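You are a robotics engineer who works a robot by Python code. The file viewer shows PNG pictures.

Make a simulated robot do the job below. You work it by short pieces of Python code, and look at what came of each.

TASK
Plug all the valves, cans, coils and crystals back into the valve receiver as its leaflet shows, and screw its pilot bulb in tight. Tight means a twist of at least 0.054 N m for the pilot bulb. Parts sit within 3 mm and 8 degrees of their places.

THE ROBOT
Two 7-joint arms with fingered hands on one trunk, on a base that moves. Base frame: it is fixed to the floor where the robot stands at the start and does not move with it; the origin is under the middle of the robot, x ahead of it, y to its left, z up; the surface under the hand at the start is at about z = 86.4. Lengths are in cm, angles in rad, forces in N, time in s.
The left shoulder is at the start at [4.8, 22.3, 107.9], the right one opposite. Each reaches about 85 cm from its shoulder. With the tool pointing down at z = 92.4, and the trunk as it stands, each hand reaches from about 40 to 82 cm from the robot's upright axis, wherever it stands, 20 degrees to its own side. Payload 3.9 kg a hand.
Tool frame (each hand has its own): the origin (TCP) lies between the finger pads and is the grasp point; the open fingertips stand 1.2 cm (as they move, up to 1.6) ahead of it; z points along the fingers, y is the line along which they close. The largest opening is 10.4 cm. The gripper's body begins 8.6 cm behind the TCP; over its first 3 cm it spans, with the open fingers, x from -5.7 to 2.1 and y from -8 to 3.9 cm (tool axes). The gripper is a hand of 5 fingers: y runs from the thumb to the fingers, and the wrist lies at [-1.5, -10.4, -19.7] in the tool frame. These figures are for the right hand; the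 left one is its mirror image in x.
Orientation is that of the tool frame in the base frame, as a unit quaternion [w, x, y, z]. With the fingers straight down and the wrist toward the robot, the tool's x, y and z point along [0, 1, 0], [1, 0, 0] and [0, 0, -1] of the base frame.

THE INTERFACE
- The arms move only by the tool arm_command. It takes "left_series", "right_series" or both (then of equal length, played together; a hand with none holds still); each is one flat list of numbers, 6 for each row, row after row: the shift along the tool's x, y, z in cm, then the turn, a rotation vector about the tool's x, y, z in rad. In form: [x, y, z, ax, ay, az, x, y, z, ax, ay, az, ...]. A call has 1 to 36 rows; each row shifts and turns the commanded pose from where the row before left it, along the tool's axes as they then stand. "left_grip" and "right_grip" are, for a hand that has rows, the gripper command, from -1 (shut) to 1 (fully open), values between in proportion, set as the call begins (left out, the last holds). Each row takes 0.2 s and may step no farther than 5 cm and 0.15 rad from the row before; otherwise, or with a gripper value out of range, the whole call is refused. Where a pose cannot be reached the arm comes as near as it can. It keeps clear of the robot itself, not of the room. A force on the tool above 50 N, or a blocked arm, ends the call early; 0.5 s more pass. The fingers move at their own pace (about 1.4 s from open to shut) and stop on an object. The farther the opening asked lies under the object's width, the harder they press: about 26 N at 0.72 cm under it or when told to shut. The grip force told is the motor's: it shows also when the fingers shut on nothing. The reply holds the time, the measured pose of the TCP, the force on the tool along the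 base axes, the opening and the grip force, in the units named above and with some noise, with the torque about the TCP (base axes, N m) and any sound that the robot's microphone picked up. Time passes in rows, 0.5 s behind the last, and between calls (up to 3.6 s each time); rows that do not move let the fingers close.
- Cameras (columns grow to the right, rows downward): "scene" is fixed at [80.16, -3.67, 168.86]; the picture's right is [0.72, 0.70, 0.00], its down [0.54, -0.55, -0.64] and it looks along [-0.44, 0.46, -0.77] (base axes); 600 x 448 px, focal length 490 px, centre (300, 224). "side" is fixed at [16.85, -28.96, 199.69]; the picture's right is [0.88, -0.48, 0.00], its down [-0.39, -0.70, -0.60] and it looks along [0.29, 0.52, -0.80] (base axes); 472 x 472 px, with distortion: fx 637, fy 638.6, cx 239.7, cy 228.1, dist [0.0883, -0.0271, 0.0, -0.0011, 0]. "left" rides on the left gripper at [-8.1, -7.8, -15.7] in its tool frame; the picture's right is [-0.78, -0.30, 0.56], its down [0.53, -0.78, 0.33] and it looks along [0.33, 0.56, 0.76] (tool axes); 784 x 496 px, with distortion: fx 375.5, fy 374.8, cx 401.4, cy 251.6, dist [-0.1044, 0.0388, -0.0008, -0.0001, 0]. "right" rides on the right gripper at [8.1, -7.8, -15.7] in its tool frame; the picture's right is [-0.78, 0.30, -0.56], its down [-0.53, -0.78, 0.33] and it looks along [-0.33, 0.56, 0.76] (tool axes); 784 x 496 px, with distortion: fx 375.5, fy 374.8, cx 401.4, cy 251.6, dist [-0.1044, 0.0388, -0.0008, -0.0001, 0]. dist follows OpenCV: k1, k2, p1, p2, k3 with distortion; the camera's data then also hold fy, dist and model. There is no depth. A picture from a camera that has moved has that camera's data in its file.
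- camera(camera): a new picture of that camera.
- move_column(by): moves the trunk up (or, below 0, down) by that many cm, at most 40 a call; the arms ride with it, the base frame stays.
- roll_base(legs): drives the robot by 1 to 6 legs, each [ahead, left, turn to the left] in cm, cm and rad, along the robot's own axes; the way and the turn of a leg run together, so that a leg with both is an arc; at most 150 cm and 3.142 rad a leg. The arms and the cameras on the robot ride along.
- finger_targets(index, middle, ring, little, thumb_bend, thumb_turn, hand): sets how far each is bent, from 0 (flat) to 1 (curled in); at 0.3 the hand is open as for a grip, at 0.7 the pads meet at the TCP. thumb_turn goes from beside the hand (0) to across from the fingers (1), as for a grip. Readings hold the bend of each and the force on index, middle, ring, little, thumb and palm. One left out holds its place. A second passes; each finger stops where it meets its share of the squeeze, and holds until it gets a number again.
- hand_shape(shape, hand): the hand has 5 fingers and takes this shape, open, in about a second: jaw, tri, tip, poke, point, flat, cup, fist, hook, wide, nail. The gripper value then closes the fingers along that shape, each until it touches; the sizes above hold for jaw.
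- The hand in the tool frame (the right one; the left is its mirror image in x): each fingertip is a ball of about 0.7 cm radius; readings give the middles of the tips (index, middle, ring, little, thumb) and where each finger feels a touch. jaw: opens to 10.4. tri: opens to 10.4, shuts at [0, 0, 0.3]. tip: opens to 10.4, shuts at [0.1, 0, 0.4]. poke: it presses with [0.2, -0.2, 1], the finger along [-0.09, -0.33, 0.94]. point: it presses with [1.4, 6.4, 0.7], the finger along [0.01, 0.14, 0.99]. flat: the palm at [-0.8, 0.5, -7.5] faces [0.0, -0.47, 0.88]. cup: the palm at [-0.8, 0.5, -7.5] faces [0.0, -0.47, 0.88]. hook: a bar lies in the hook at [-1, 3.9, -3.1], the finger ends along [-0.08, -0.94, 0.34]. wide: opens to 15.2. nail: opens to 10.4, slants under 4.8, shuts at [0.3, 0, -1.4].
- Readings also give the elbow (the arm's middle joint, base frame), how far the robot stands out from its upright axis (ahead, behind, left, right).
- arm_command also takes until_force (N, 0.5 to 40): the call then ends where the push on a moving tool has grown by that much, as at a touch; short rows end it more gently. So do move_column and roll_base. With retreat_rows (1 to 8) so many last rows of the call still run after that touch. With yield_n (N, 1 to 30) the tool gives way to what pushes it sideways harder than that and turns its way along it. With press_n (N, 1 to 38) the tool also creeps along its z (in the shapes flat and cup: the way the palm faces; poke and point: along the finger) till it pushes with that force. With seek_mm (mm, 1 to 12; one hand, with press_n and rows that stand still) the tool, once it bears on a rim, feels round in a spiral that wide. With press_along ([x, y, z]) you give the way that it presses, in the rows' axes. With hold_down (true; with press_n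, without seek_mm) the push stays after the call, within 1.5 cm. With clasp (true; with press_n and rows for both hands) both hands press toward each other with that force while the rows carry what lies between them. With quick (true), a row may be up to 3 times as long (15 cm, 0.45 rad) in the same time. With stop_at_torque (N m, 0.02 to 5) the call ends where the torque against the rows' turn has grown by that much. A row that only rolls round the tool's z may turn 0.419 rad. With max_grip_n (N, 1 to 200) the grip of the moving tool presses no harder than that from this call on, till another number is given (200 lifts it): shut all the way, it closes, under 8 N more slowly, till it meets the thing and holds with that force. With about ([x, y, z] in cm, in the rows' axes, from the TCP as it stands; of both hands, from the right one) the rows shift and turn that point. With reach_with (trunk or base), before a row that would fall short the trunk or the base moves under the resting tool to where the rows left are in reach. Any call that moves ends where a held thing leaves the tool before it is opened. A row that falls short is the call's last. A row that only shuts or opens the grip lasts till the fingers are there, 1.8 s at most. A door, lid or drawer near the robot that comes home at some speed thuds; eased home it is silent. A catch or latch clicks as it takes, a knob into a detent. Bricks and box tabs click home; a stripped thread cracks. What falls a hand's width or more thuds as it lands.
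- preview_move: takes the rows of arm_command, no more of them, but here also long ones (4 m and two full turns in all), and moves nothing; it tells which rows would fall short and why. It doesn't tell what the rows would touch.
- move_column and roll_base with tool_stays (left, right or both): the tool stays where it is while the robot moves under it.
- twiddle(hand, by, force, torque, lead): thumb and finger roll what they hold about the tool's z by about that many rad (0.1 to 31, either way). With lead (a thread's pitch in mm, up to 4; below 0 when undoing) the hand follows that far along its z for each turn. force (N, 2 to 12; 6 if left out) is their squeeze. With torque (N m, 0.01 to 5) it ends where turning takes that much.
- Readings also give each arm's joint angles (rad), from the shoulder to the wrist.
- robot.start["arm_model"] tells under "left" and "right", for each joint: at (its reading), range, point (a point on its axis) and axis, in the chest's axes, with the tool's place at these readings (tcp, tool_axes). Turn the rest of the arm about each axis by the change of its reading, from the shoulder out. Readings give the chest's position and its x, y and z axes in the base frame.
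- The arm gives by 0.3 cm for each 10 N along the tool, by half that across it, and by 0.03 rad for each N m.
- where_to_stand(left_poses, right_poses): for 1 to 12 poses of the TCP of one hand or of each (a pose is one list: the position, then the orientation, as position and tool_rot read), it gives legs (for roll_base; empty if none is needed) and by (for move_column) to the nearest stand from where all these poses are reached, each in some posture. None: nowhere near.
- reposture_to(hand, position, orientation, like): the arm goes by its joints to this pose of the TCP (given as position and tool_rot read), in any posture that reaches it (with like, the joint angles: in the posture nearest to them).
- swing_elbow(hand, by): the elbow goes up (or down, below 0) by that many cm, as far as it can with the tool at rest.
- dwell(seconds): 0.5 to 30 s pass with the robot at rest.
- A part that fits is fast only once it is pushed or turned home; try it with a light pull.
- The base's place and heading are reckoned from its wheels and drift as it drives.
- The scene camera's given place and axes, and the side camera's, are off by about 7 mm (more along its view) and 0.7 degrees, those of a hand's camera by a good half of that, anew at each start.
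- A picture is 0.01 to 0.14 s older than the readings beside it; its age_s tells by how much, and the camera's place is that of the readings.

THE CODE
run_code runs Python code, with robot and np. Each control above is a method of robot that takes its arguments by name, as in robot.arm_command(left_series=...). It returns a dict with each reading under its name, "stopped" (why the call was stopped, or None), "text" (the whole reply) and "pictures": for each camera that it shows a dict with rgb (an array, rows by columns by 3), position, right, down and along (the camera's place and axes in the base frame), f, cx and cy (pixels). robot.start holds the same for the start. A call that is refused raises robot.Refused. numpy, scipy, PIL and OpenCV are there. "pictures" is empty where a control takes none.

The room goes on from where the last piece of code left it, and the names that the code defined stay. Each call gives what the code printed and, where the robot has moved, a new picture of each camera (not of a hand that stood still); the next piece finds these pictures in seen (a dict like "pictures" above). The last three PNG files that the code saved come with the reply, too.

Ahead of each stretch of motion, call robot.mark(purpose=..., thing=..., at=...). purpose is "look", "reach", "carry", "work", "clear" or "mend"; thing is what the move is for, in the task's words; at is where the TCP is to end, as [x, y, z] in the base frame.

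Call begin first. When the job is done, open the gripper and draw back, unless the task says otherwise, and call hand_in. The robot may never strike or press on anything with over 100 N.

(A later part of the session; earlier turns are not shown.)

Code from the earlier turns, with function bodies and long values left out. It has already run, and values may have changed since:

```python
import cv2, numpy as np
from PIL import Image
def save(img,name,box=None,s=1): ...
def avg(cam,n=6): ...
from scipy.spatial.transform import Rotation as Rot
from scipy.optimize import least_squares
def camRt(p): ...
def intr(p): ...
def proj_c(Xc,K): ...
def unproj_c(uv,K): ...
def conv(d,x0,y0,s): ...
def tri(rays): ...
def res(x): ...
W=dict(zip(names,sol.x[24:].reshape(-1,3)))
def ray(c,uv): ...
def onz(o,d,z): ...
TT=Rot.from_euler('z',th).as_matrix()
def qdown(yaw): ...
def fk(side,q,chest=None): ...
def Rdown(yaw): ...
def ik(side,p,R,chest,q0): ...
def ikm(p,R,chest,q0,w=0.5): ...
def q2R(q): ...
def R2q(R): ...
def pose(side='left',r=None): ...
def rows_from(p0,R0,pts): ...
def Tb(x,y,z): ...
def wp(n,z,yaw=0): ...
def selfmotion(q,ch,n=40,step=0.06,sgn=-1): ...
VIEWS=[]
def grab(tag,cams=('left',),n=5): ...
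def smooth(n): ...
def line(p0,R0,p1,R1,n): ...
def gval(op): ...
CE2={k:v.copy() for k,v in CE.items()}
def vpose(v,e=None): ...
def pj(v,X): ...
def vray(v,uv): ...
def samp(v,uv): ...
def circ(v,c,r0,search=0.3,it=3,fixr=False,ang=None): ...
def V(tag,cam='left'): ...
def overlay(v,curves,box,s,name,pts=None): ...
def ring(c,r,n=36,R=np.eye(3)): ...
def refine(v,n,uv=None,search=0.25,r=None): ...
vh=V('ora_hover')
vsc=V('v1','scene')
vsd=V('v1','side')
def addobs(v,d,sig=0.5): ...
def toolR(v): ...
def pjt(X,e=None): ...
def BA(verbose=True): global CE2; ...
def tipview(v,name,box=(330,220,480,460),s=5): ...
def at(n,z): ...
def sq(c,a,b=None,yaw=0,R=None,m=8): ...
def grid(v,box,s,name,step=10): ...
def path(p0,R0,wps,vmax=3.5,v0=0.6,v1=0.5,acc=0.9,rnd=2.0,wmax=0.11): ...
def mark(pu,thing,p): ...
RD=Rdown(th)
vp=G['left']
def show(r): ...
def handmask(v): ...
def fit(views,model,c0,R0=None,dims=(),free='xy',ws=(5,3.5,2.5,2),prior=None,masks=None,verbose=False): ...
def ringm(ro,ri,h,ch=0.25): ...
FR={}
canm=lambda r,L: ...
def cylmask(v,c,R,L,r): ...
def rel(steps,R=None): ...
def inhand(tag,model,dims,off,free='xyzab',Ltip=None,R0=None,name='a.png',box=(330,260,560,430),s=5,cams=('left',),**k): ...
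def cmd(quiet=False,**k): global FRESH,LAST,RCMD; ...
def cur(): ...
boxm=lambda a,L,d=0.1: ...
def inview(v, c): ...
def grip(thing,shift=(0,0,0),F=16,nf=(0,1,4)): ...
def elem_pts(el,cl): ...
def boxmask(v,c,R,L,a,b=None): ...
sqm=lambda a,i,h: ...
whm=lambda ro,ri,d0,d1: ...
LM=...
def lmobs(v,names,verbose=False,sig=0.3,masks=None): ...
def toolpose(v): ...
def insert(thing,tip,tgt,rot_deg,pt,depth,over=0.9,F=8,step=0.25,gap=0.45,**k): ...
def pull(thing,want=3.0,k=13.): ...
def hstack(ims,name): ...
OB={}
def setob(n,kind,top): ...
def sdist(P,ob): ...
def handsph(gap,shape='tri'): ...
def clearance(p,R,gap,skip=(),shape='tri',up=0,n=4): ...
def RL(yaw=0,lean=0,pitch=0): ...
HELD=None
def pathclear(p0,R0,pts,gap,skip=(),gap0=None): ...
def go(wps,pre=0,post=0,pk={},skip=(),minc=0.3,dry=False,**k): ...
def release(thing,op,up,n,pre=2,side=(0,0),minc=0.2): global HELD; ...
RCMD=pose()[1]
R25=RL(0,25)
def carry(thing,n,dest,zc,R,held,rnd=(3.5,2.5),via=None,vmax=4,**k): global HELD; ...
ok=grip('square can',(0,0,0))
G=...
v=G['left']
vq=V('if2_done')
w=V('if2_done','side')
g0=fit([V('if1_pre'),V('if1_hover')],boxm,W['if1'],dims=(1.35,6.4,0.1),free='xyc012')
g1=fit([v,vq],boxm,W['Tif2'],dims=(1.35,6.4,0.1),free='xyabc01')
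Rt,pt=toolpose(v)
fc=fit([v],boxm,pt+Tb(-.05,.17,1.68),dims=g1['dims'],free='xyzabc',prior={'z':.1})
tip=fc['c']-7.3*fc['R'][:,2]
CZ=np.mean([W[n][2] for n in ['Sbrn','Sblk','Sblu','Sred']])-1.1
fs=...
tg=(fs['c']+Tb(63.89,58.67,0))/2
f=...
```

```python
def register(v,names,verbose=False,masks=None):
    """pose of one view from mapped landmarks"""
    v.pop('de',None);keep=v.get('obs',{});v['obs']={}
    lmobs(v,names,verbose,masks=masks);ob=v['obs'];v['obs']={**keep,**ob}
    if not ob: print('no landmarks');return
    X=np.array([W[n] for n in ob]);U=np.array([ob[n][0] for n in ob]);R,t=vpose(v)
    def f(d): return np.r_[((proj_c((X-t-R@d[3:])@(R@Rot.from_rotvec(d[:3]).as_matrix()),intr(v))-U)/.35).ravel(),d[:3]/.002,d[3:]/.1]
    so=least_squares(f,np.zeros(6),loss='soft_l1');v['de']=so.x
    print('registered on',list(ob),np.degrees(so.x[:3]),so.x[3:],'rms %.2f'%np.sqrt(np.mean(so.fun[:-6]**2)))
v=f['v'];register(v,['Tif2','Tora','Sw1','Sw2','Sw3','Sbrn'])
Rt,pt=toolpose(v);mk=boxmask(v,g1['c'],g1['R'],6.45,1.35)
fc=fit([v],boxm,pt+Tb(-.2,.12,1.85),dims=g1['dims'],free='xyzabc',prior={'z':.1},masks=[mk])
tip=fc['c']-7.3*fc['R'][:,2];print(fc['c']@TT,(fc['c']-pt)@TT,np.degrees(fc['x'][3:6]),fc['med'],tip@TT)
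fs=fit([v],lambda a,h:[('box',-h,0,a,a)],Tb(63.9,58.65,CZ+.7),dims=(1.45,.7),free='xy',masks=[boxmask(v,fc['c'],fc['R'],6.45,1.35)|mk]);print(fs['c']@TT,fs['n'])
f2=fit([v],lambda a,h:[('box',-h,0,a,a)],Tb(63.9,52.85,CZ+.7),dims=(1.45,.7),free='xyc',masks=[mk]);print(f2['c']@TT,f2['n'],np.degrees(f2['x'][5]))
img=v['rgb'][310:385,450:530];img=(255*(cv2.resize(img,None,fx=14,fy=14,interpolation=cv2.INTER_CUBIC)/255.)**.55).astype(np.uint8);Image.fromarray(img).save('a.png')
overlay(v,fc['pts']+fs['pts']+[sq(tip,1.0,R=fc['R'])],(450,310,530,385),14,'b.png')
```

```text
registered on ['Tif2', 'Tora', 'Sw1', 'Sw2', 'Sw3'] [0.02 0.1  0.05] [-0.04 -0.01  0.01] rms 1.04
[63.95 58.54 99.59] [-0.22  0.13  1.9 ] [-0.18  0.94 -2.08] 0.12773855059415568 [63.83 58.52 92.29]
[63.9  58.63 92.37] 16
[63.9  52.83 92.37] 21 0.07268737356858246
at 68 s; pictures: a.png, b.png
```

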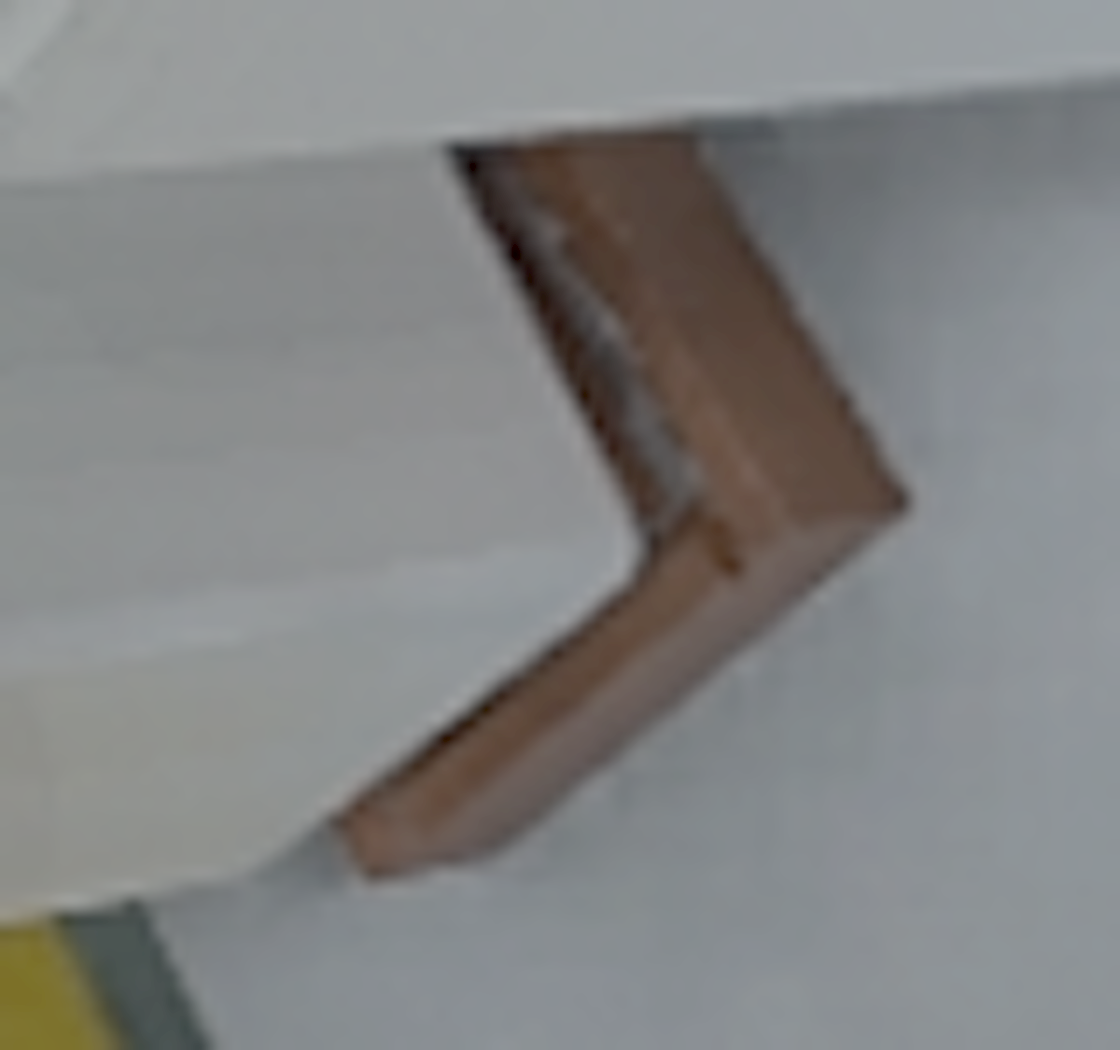

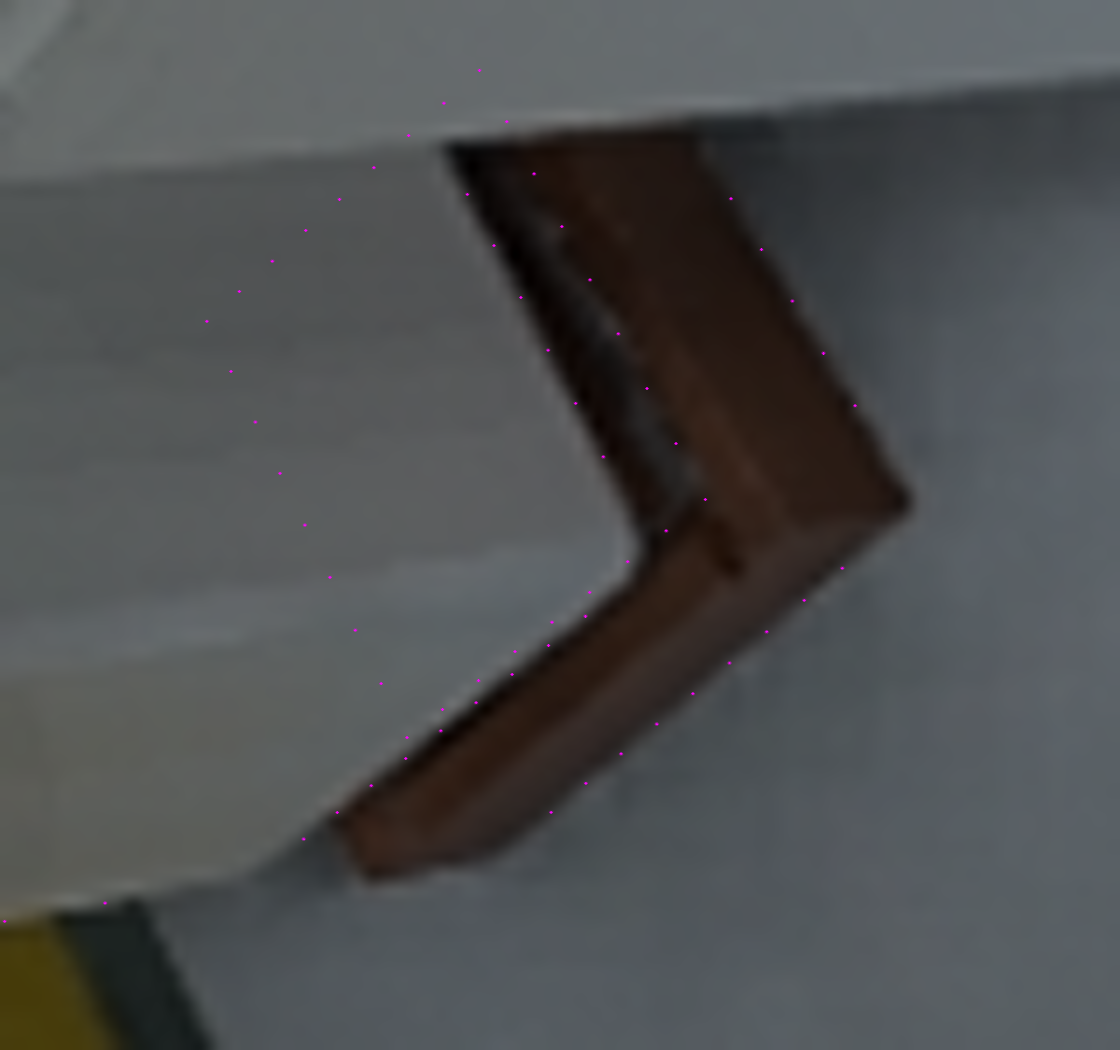

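```python
w=np.radians([0,-0.9,2.1])/2
mark('work','square can',cur()[0]+Tb(0,.1,-.55))
cmd(left_series=rel([(0,.06,.2,*w),(0,.05,.05,*w)]+[(0,0,-.2)]*8),until_force=9)
f=inhand('if1_in2',boxm,g1['dims'],(-.2,.1,1.85),free='xyzabc',prior={'z':.1},box=(345,225,625,395))
```

```text
t 70.1 stopped stopped in row 8 (left hand): the force on the tool changed by as much as was asked; the commanded pose now lies on the row's line, as far along as the tool got T [64.2  58.5  97.57] tilt [24.54  0.82 -2.18] F [-1.06 -1.88  3.1 ] M [-0.07  0.05  0.05] gap 2.28 grip 15.5 [6.0, 9.8, 0.0, 0.0, 17.1, 0.1]
   tips [-0.8, 1.71, 0.36] [1.02, 1.74, 0.27] [0.12, -2.06, 0.26] q [1.381, 1.073, -1.264, 1.185, 0.939, -1.065, 0.11]
    ["stopped in row 8 (left hand): the force on the tool changed by as much as was asked; the commanded pose now lies on the row's line, as far along as the tool got"]
    {'left_touch': [[-0.78, 1.32, 0.36], [1.05, 1.23, 0.31], None, None, [0.07, -1.37, 0.26]], 'stopped in row 8 (left hand)': "the force on the tool changed by as much as was asked; the commanded pose now lies on the row's line, as far along as the tool got"}
if1_in2 top [64.07 58.67 99.46] rel tool [-0.25  0.14  1.93] tilt [-1.11  0.52  0.03] med 0.15 n 63
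at 70 s; pictures: scene, side, a.png
```

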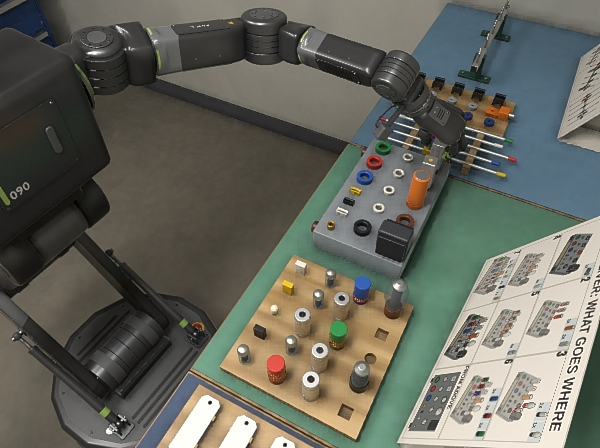

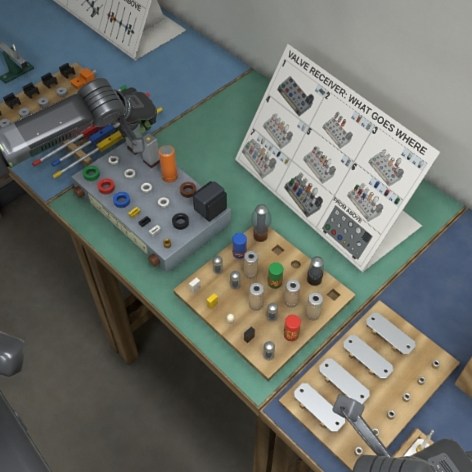

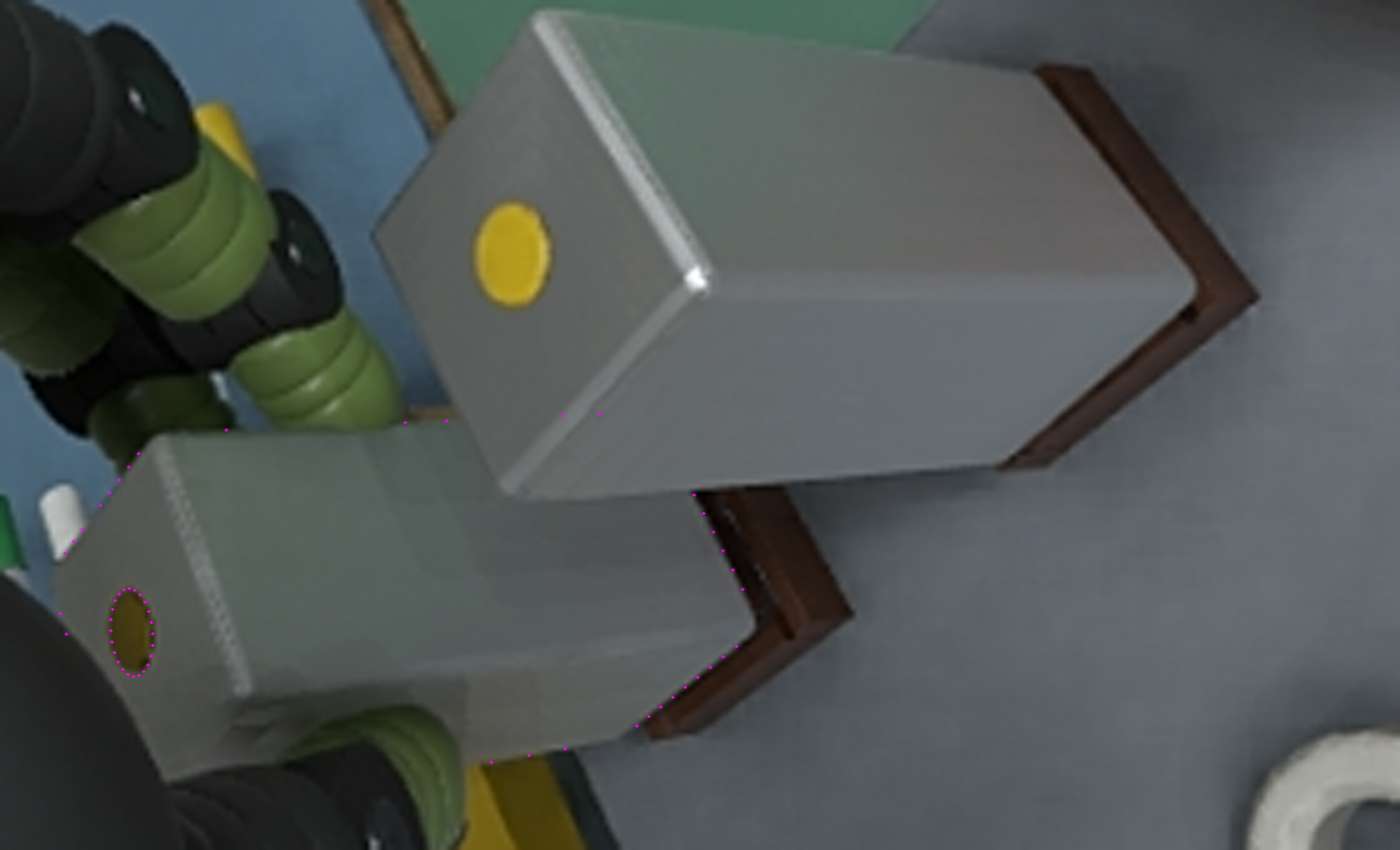

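```python
v=f['v'];register(v,['Tif2','Tora','Sw1','Sw2','Sw3','Sbrn'],True)
Rt,pt=toolpose(v);mk=boxmask(v,g1['c'],g1['R'],6.45,1.35)
fc=fit([v],boxm,pt+Tb(-.2,.12,1.85),dims=g1['dims'],free='xyzabc',prior={'z':.1},masks=[mk])
tip=fc['c']-7.3*fc['R'][:,2];print(fc['c']@TT,(fc['c']-pt)@TT,np.degrees(fc['x'][3:6]),fc['med'],tip@TT)
fs=fit([v],lambda a,h:[('box',-h,0,a,a)],Tb(63.9,58.65,CZ+.7),dims=(1.45,.7),free='xy',masks=[boxmask(v,fc['c'],fc['R'],6.45,1.35)|mk]);print(fs['c']@TT,fs['n'])
def bright(v,box,s,g=.55): return (255*(cv2.resize(v['rgb'][box[1]:box[3],box[0]:box[2]],None,fx=s,fy=s,interpolation=cv2.INTER_CUBIC)/255.)**g).astype(np.uint8)
v2=grab('tmp',('left',),n=20)['left']
hstack([bright(v2,(455,310,525,385),11),bright(v2,(520,228,600,325),9)],'a.png')
G=grab('if1_in2',('scene','side'),n=12);hstack([bright(G['side'],(115,110,175,180),12,.7),bright(G['scene'],(405,125,455,190),12,.7)],'b.png')
```

```text
if1_in2 Tif2 [ 0.11 -0.06  0.  ] 0.30 42
if1_in2 Tora [0.04 0.01 0.  ] 0.61 39
if1_in2 Sw1 [ 0.15 -0.1   0.  ] 0.43 98
if1_in2 Sw2 [ 0.16 -0.05  0.  ] 0.48 98
if1_in2 Sw3 [ 0.17 -0.02  0.  ] 0.18 60
registered on ['Tif2', 'Sw1', 'Sw3'] [-0.01 -0.01  0.11] [-0.    0.1  -0.14] rms 0.29
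[63.92 58.68 99.54] [-0.24  0.16  1.92] [-1.15  0.68 -0.25] 0.15316654626441142 [63.84 58.53 92.24]
[63.88 58.62 92.37] 16
at 70 s; pictures: a.png, b.png
```

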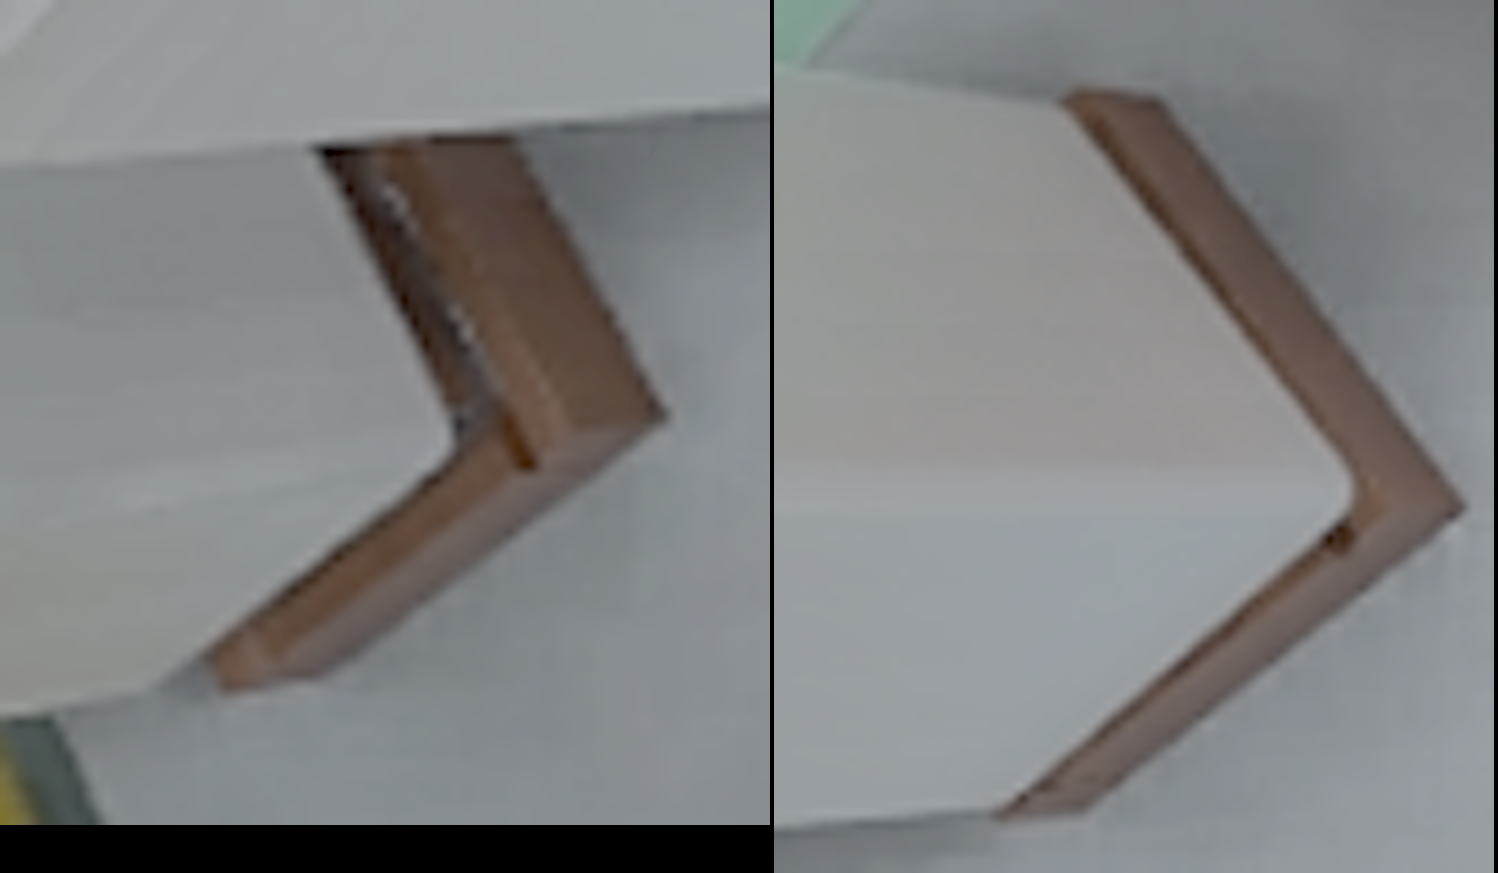

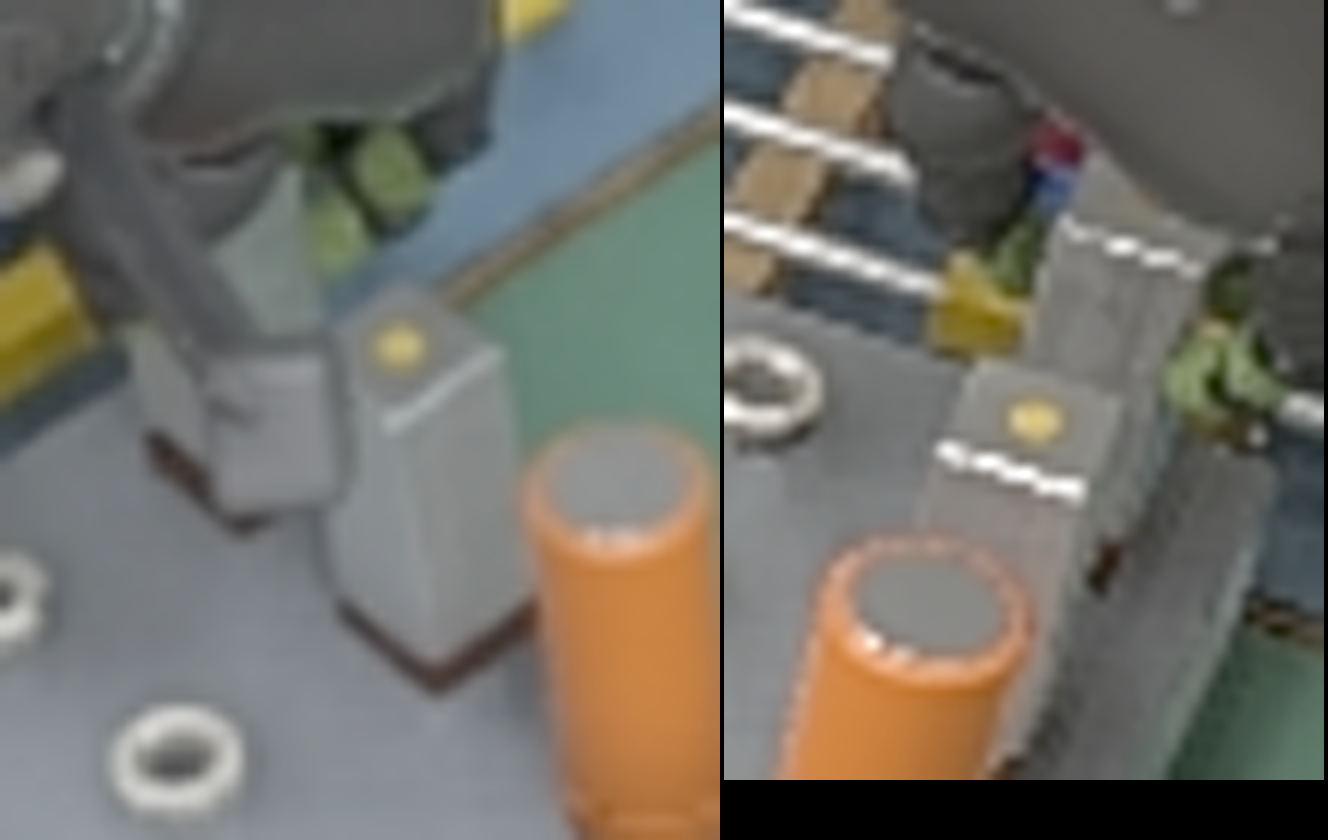

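```python
mark('work','square can',cur()[0]+Tb(0,-.25,-.5))
cmd(left_series=rel([(-.03,-.09,.05),(-.03,-.09,-.05),(0,-.08,-.1)]+[(0,0,-.2)]*6),until_force=9)
f=inhand('if1_in3',boxm,g1['dims'],(-.2,.1,1.9),free='xyzabc',prior={'z':.1},box=(345,225,625,395))
```

```text
t 72.3 stopped stopped in row 9 (left hand): the force on the tool changed by as much as was asked; the commanded pose now lies on the row's line, as far along as the tool got T [64.23 58.42 97.14] tilt [25.18  0.73 -1.92] F [-0.01 -0.41  4.  ] M [-0.02  0.05  0.07] gap 2.22 grip 15.7 [6.6, 9.0, 0.0, 0.0, 15.5, 0.1]
   tips [-0.92, 1.69, 0.39] [0.93, 1.68, 0.27] [0.12, -2.06, 0.26] q [1.368, 1.077, -1.262, 1.201, 0.918, -1.059, 0.131]
    ['heard: snap', "stopped in row 9 (left hand): the force on the tool changed by as much as was asked; the commanded pose now lies on the row's line, as far along as the tool got"]
    {'left_touch': [[-0.86, 1.38, 0.35], [0.83, 1.32, 0.21], None, None, [0.06, -1.49, 0.32]], 'heard': 'snap', 'stopped in row 9 (left hand)': "the force on the tool changed by as much as was asked; the commanded pose now lies on the row's line, as far along as the tool got"}
if1_in3 top [63.91 58.56 98.93] rel tool [-0.25  0.08  1.89] tilt [-0.34  0.11 -0.55] med 0.11 n 61
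at 72 s; pictures: scene, left, side, a.png
```

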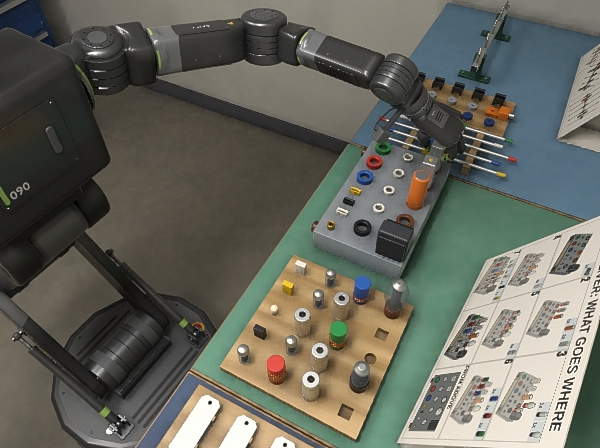

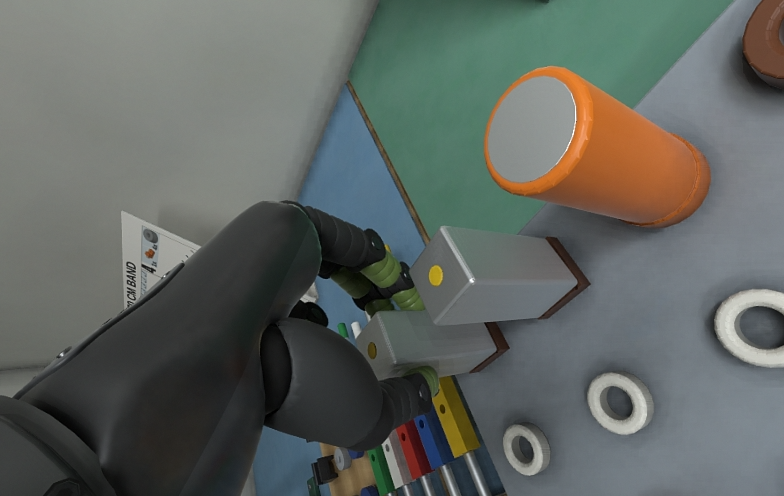

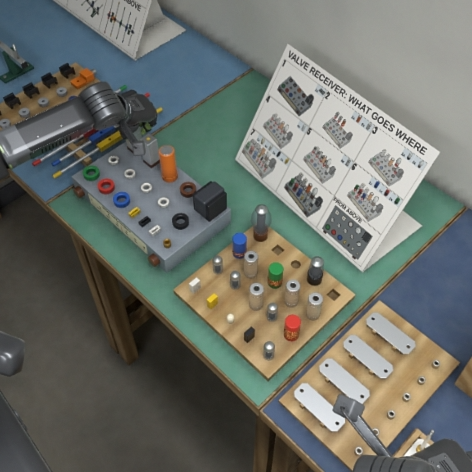

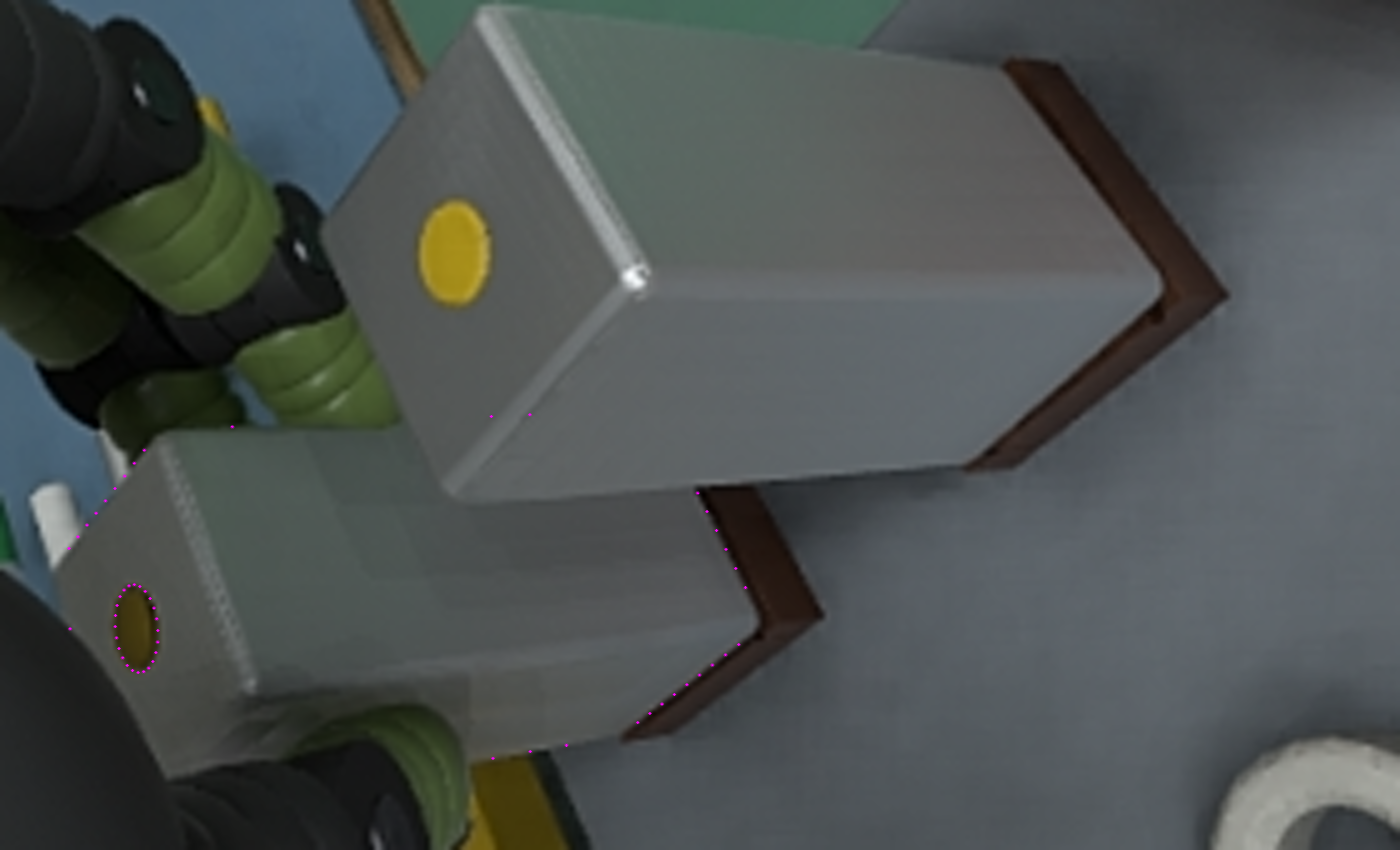

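```python
setob('if1',(1.35,1.35,7.5),Tb(63.9,58.62,99.0));setob('if2',(1.35,1.35,7.5),W['Tif2']);setob('ora','ora',W['Tora']);setob('chassis',(9.5,16,5),Tb(57.8,46.3,CZ))
fz,dz=pull('square can',3.5,12.)
if fz<-1.8:
    release('square can',4.6,6.0,'if1');G=grab('if1_done',('left','scene','side'))
    save(G['left']['rgb'],'a.png',(380,130,784,480),3.4)
v=V('if1_pre');hstack([bright(V('if1_hover'),(550,160,720,275),5,.8),bright(v,(480,130,680,265),4.3,.8)],'b.png')
```

```text
t 73.4 stopped None T [64.24 58.34 97.34] tilt [24.85  1.35 -2.01] F [ 1.47 -0.32 -6.8 ] M [ 0.04 -0.01  0.07] gap 2.13 grip 16.2 [6.4, 9.1, 0.0, 0.1, 14.1, 0.0]
   tips [-0.86, 1.81, 0.37] [0.82, 1.65, 0.47] [0.03, -2.01, 0.23] q [1.374, 1.079, -1.26, 1.203, 0.927, -1.075, 0.124]
    {'left_mean force': [1.05, 0.79, -5.13], 'left_touch': [[-0.95, 1.4, 0.38], [0.8, 1.32, 0.43], None, None, [-0.05, -1.47, 0.3]]}
   pull: asked 0.62 cm, rose 0.21 cm, Fz -5.1
clearance [(1.69, 'if1', 'ring', 0), (2.43, 'if2', 'index', 0), (4.42, 'chassis', 'index', 0), (5.96, 'ora', 'palm', 0)]
t 76.5 stopped None T [ 64.17  58.24 103.63] tilt [24.92  1.26 -2.01] F [-0.72 -0.31 -0.2 ] M [0.   0.01 0.01] gap 4.54 grip 0.1 [0.0, 0.1, 0.1, 0.0, 0.0, 0.1]
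   tips [-0.81, 3.01, 0.39] [0.86, 2.97, 0.41] [0.0, -3.24, 0.29] q [1.478, 1.063, -1.21, 1.189, 0.948, -1.203, 0.042]
   rows 6 err [-0.05 -0.04  0.3 ]
at 76 s; pictures: scene, left, side, a.png, b.png
```

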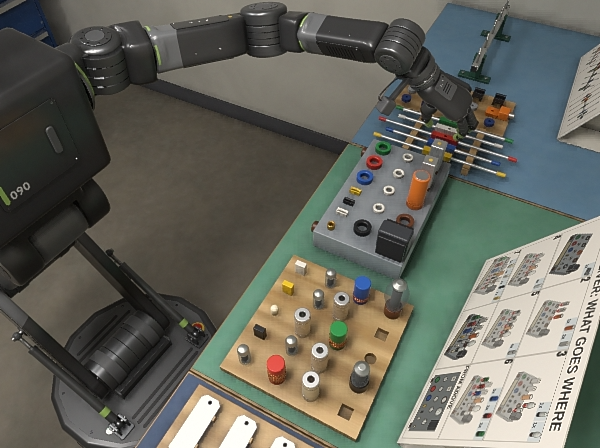

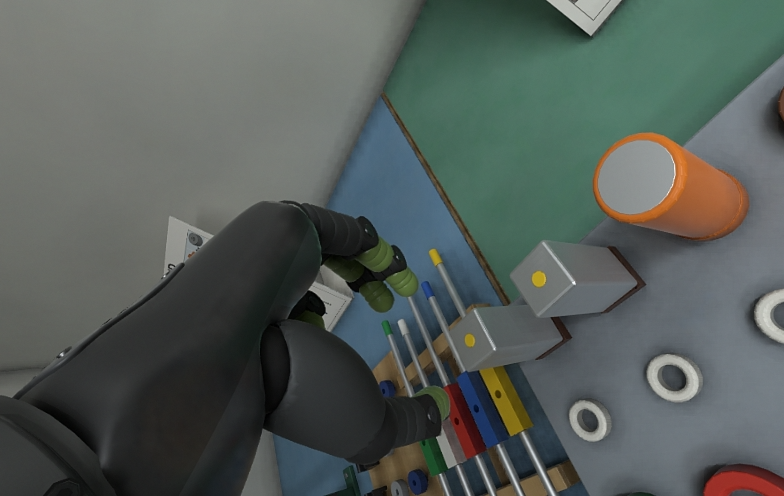

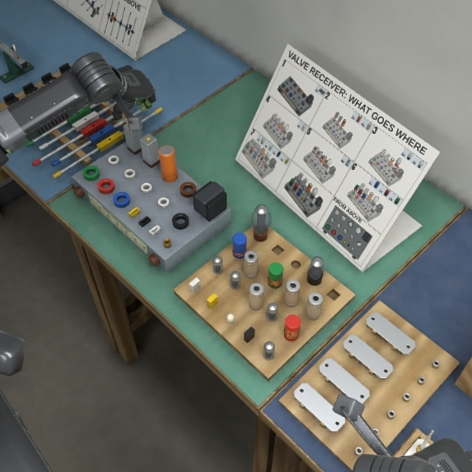

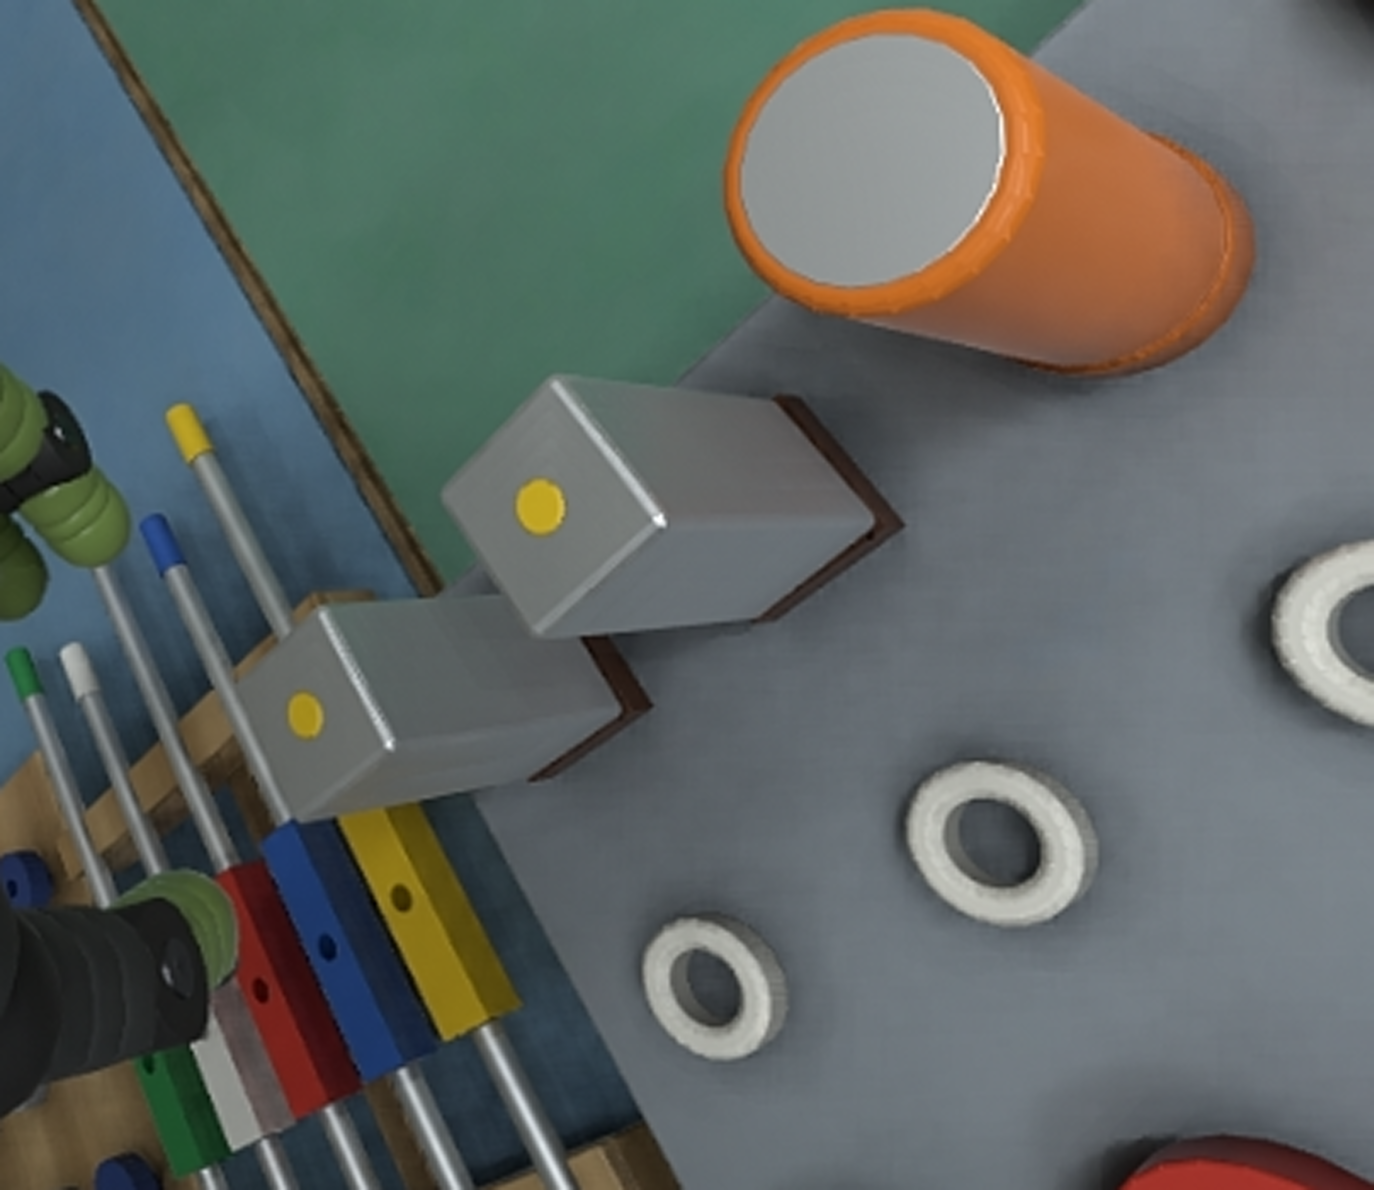

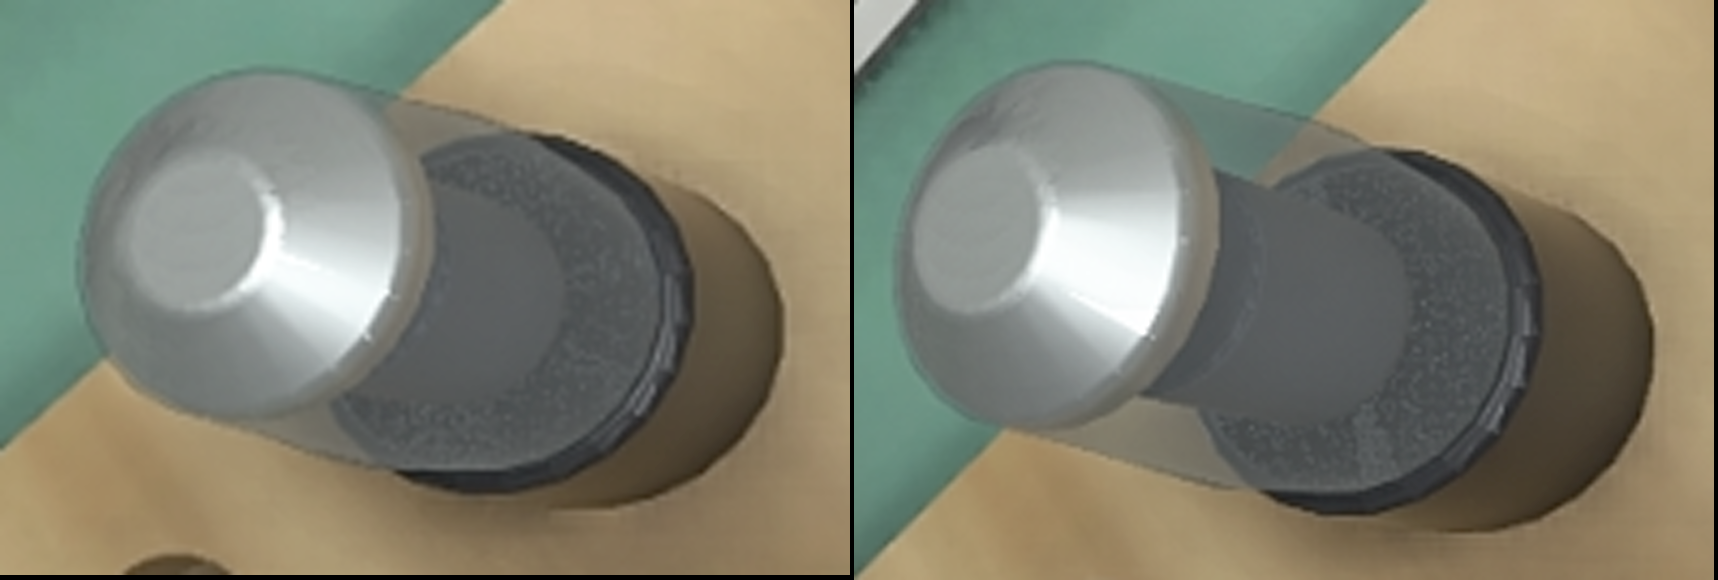

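```python
v=G['left'];W['Tif1']=Tb(63.9,58.62,99.03);LM['Tif1']=LM['Tif2']
lmobs(v,['Tif1','Tif2','Tora','Sw1','Sw2'],True)
w=G['scene'];lmobs(w,['Tif1','Tif2']);vsc['obs'].update(w.pop('obs',{}))
w=G['side'];lmobs(w,['Tif2']);vsd['obs'].update(w.pop('obs',{}))
for u in VIEWS:
    if u['tag'] in('if1_in','if1_in2') and u['cam']=='left': u.pop('obs',None)
nm=BA(False);print(np.degrees(CE2['left'][:3]),CE2['left'][3:],{n:W[n]@TT for n in nm if n[0] in 'TS'})
CZ=np.mean([W[n][2] for n in ['Sbrn','Sblk','Sblu','Sred']])-1.1;print(CZ)
def blkm(rc,zc,rb,zb,L,rt=0.55): return [('c',-zc,rc,'far'),('s',-zc-.4,-zb+.5,rc,rc),('s',-zb-.2,-L+.1,rb,rb),('c',-L,rb,'near'),('c',-zb,rb,'near',24)]
vs=[V('if1_hover'),V('if1_pre'),vp,vh]
g=fit(vs,blkm,W['blk'],dims=(1.42,.95,1.6,5.05,7.1),free='xy01234');print(g['c']@TT,g['dims'],g['med']);FR['blk']=g
hstack([overlay(vs[0],g['pts'][:1],(550,160,720,275),4,None),overlay(vs[2],g['pts'][2:3],(440,235,570,355),4,None)],'a.png')
W['blk']=g['c'];setob('blk','blk',W['blk'])
print(clearance(at('blk',92.7),RD,4.6,skip=('blk',),up=5))
for yw in(0,-15,-30,15): print(yw,clearance(at('Sblk',98.0),RL(yw),4.4,up=3))
```

```text
if1_done Tif1 [-0.03 -0.14  0.  ] 0.30 42
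if1_done Tif2 [ 0.   -0.12  0.  ] 0.33 42
if1_done Tora [-0.03 -0.05  0.  ] 0.55 50
if1_done Sw1 [ 0.04 -0.16  0.  ] 0.36 98
if1_done Sw2 [ 0.04 -0.11  0.  ] 0.35 98
[-0.14  0.23  0.13] [-0.12 -0.84  0.5 ] {'Sblk': array([56.88, 35.03, 92.78]), 'Sblu': array([51.69, 48.47, 92.76]), 'Sbrn': array([63.9 , 40.42, 92.74]), 'Sbulb': array([51.08, 32.65, 92.67]), 'Sgrn': array([51.7 , 59.34, 92.69]), 'Sora': array([63.88, 46.62, 92.67]), 'Sred': array([51.71, 53.91, 92.7 ]), 'Sw1': array([57.79, 59.01, 92.41]), 'Sw2': array([57.78, 53.22, 92.37]), 'Sw3': array([57.78, 47.42, 92.38]), 'Sw4': array([57.77, 41.62, 92.38]), 'Sxb': array([51.49, 40.44, 92.38]), 'Sxw': array([51.46, 37.07, 92.5 ]), 'Sxy': array([51.52, 43.9 , 92.41]), 'Tif1': array([63.85, 58.56, 99.07]), 'Tif2': array([63.89, 52.81, 99.01]), 'Tora': array([ 63.85,  46.61, 100.11])}
91.64541916681952
[68.58  6.98 94.62] [1.42 0.55 1.55 4.71 6.89] 0.49526591049436935
[(0.96, 'shC', 'thumb'), (1.45, 'blk', 'ring'), (3.18, 'shD', 'thumb'), (3.59, 'grn', 'thumb')]
0 [(0.8, 'trafo', 'index'), (5.23, 'chassis', 'index'), (6.31, 'ora', 'little'), (10.62, 'blu', 'index')]
-15 [(0.73, 'trafo', 'middle'), (5.23, 'chassis', 'index'), (6.29, 'ora', 'little'), (9.99, 'blu', 'index')]
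-30 [(0.8, 'trafo', 'middle'), (5.23, 'chassis', 'index'), (6.76, 'ora', 'little'), (9.52, 'blu', 'index')]
15 [(0.69, 'trafo', 'index'), (5.23, 'chassis', 'index'), (6.82, 'ora', 'little'), (11.32, 'blu', 'index')]
at 76 s; pictures: a.png
```

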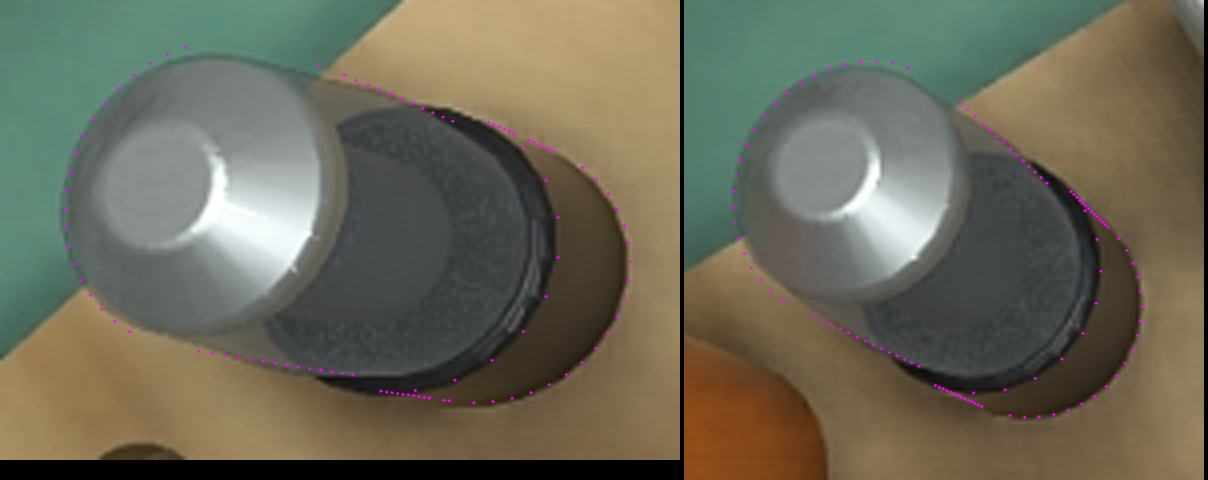

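```python
def blkm(rc,zc,rb,zb,L,zc2): return [('c',-zc,rc,'far'),('c',-zc2,rc,'near'),('s',-zb-.2,-L+.1,rb,rb),('c',-L,rb,'near'),('c',-zb,rb,'near',32)]
c0=at('blk',94.75)+Tb(.03,0,0)
g=fit(vs,blkm,c0,dims=(1.33,.8,1.57,5.0,7.05,1.2),free='xy012345',ws=(4,3,2.5,2,2));print(g['c']@TT,g['dims'],g['med']);FR['blk']=g
hstack([overlay(vs[0],g['pts'][:1],(550,160,720,275),4,None),overlay(vs[2],g['pts'][2:3],(440,235,570,355),4,None)],'b.png')
W['blk']=g['c'];setob('blk','blk',W['blk'])
def reach(thing,n,hv,R,op,zc,via=None,rnd=3.5,vmax=4,**k):
    global RCMD
    RCMD=pose()[1];mark('reach',thing,hv)
    return go((via or [])+[(np.array([hv[0],hv[1],zc]),R),(hv,R)],left_grip=gval(op),pk=dict(vmax=vmax,v0=1.2,rnd=rnd),**k)
reach('black-based valve','blk',at('blk',97.2),RD,4.7,103)
G=grab('blk_hover',('left',));v=G['left']
g=fit([v],blkm,W['blk'],dims=FR['blk']['dims'],free='xy');print((g['c']-W['blk'])@TT,g['med'])
overlay(v,g['pts'],(330,260,560,430),5,'a.png')
```

```text
[68.64  7.01 94.75] [1.24 0.46 1.57 4.92 7.12 0.92] 0.3801041688394666
clearance [(2.29, 'ora', 'thumb', 4), (2.47, 'blk', 'thumb', 16), (3.46, 'shC', 'thumb', 16), (3.58, 'if1', 'index', 0)]
t 80.9 stopped None T [68.61  7.16 97.24] tilt [ 0.14 -0.18 -0.16] F [ 0.4  0.3 -0.1] M [-0.01  0.01  0.  ] gap 4.54 grip 0.0 [0.1, 0.0, 0.1, 0.0, 0.0, 0.0]
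   tips [-0.81, 3.01, 0.39] [0.86, 2.97, 0.41] [0.0, -3.24, 0.29] q [1.44, 0.183, -1.262, 1.004, 0.784, -1.29, 0.894]
   rows 17 err [-0.02  0.13  0.03]
[-0.01 -0.    0.  ] 0.25995561777070353
at 81 s; pictures: scene, left, side, b.png, a.png
```

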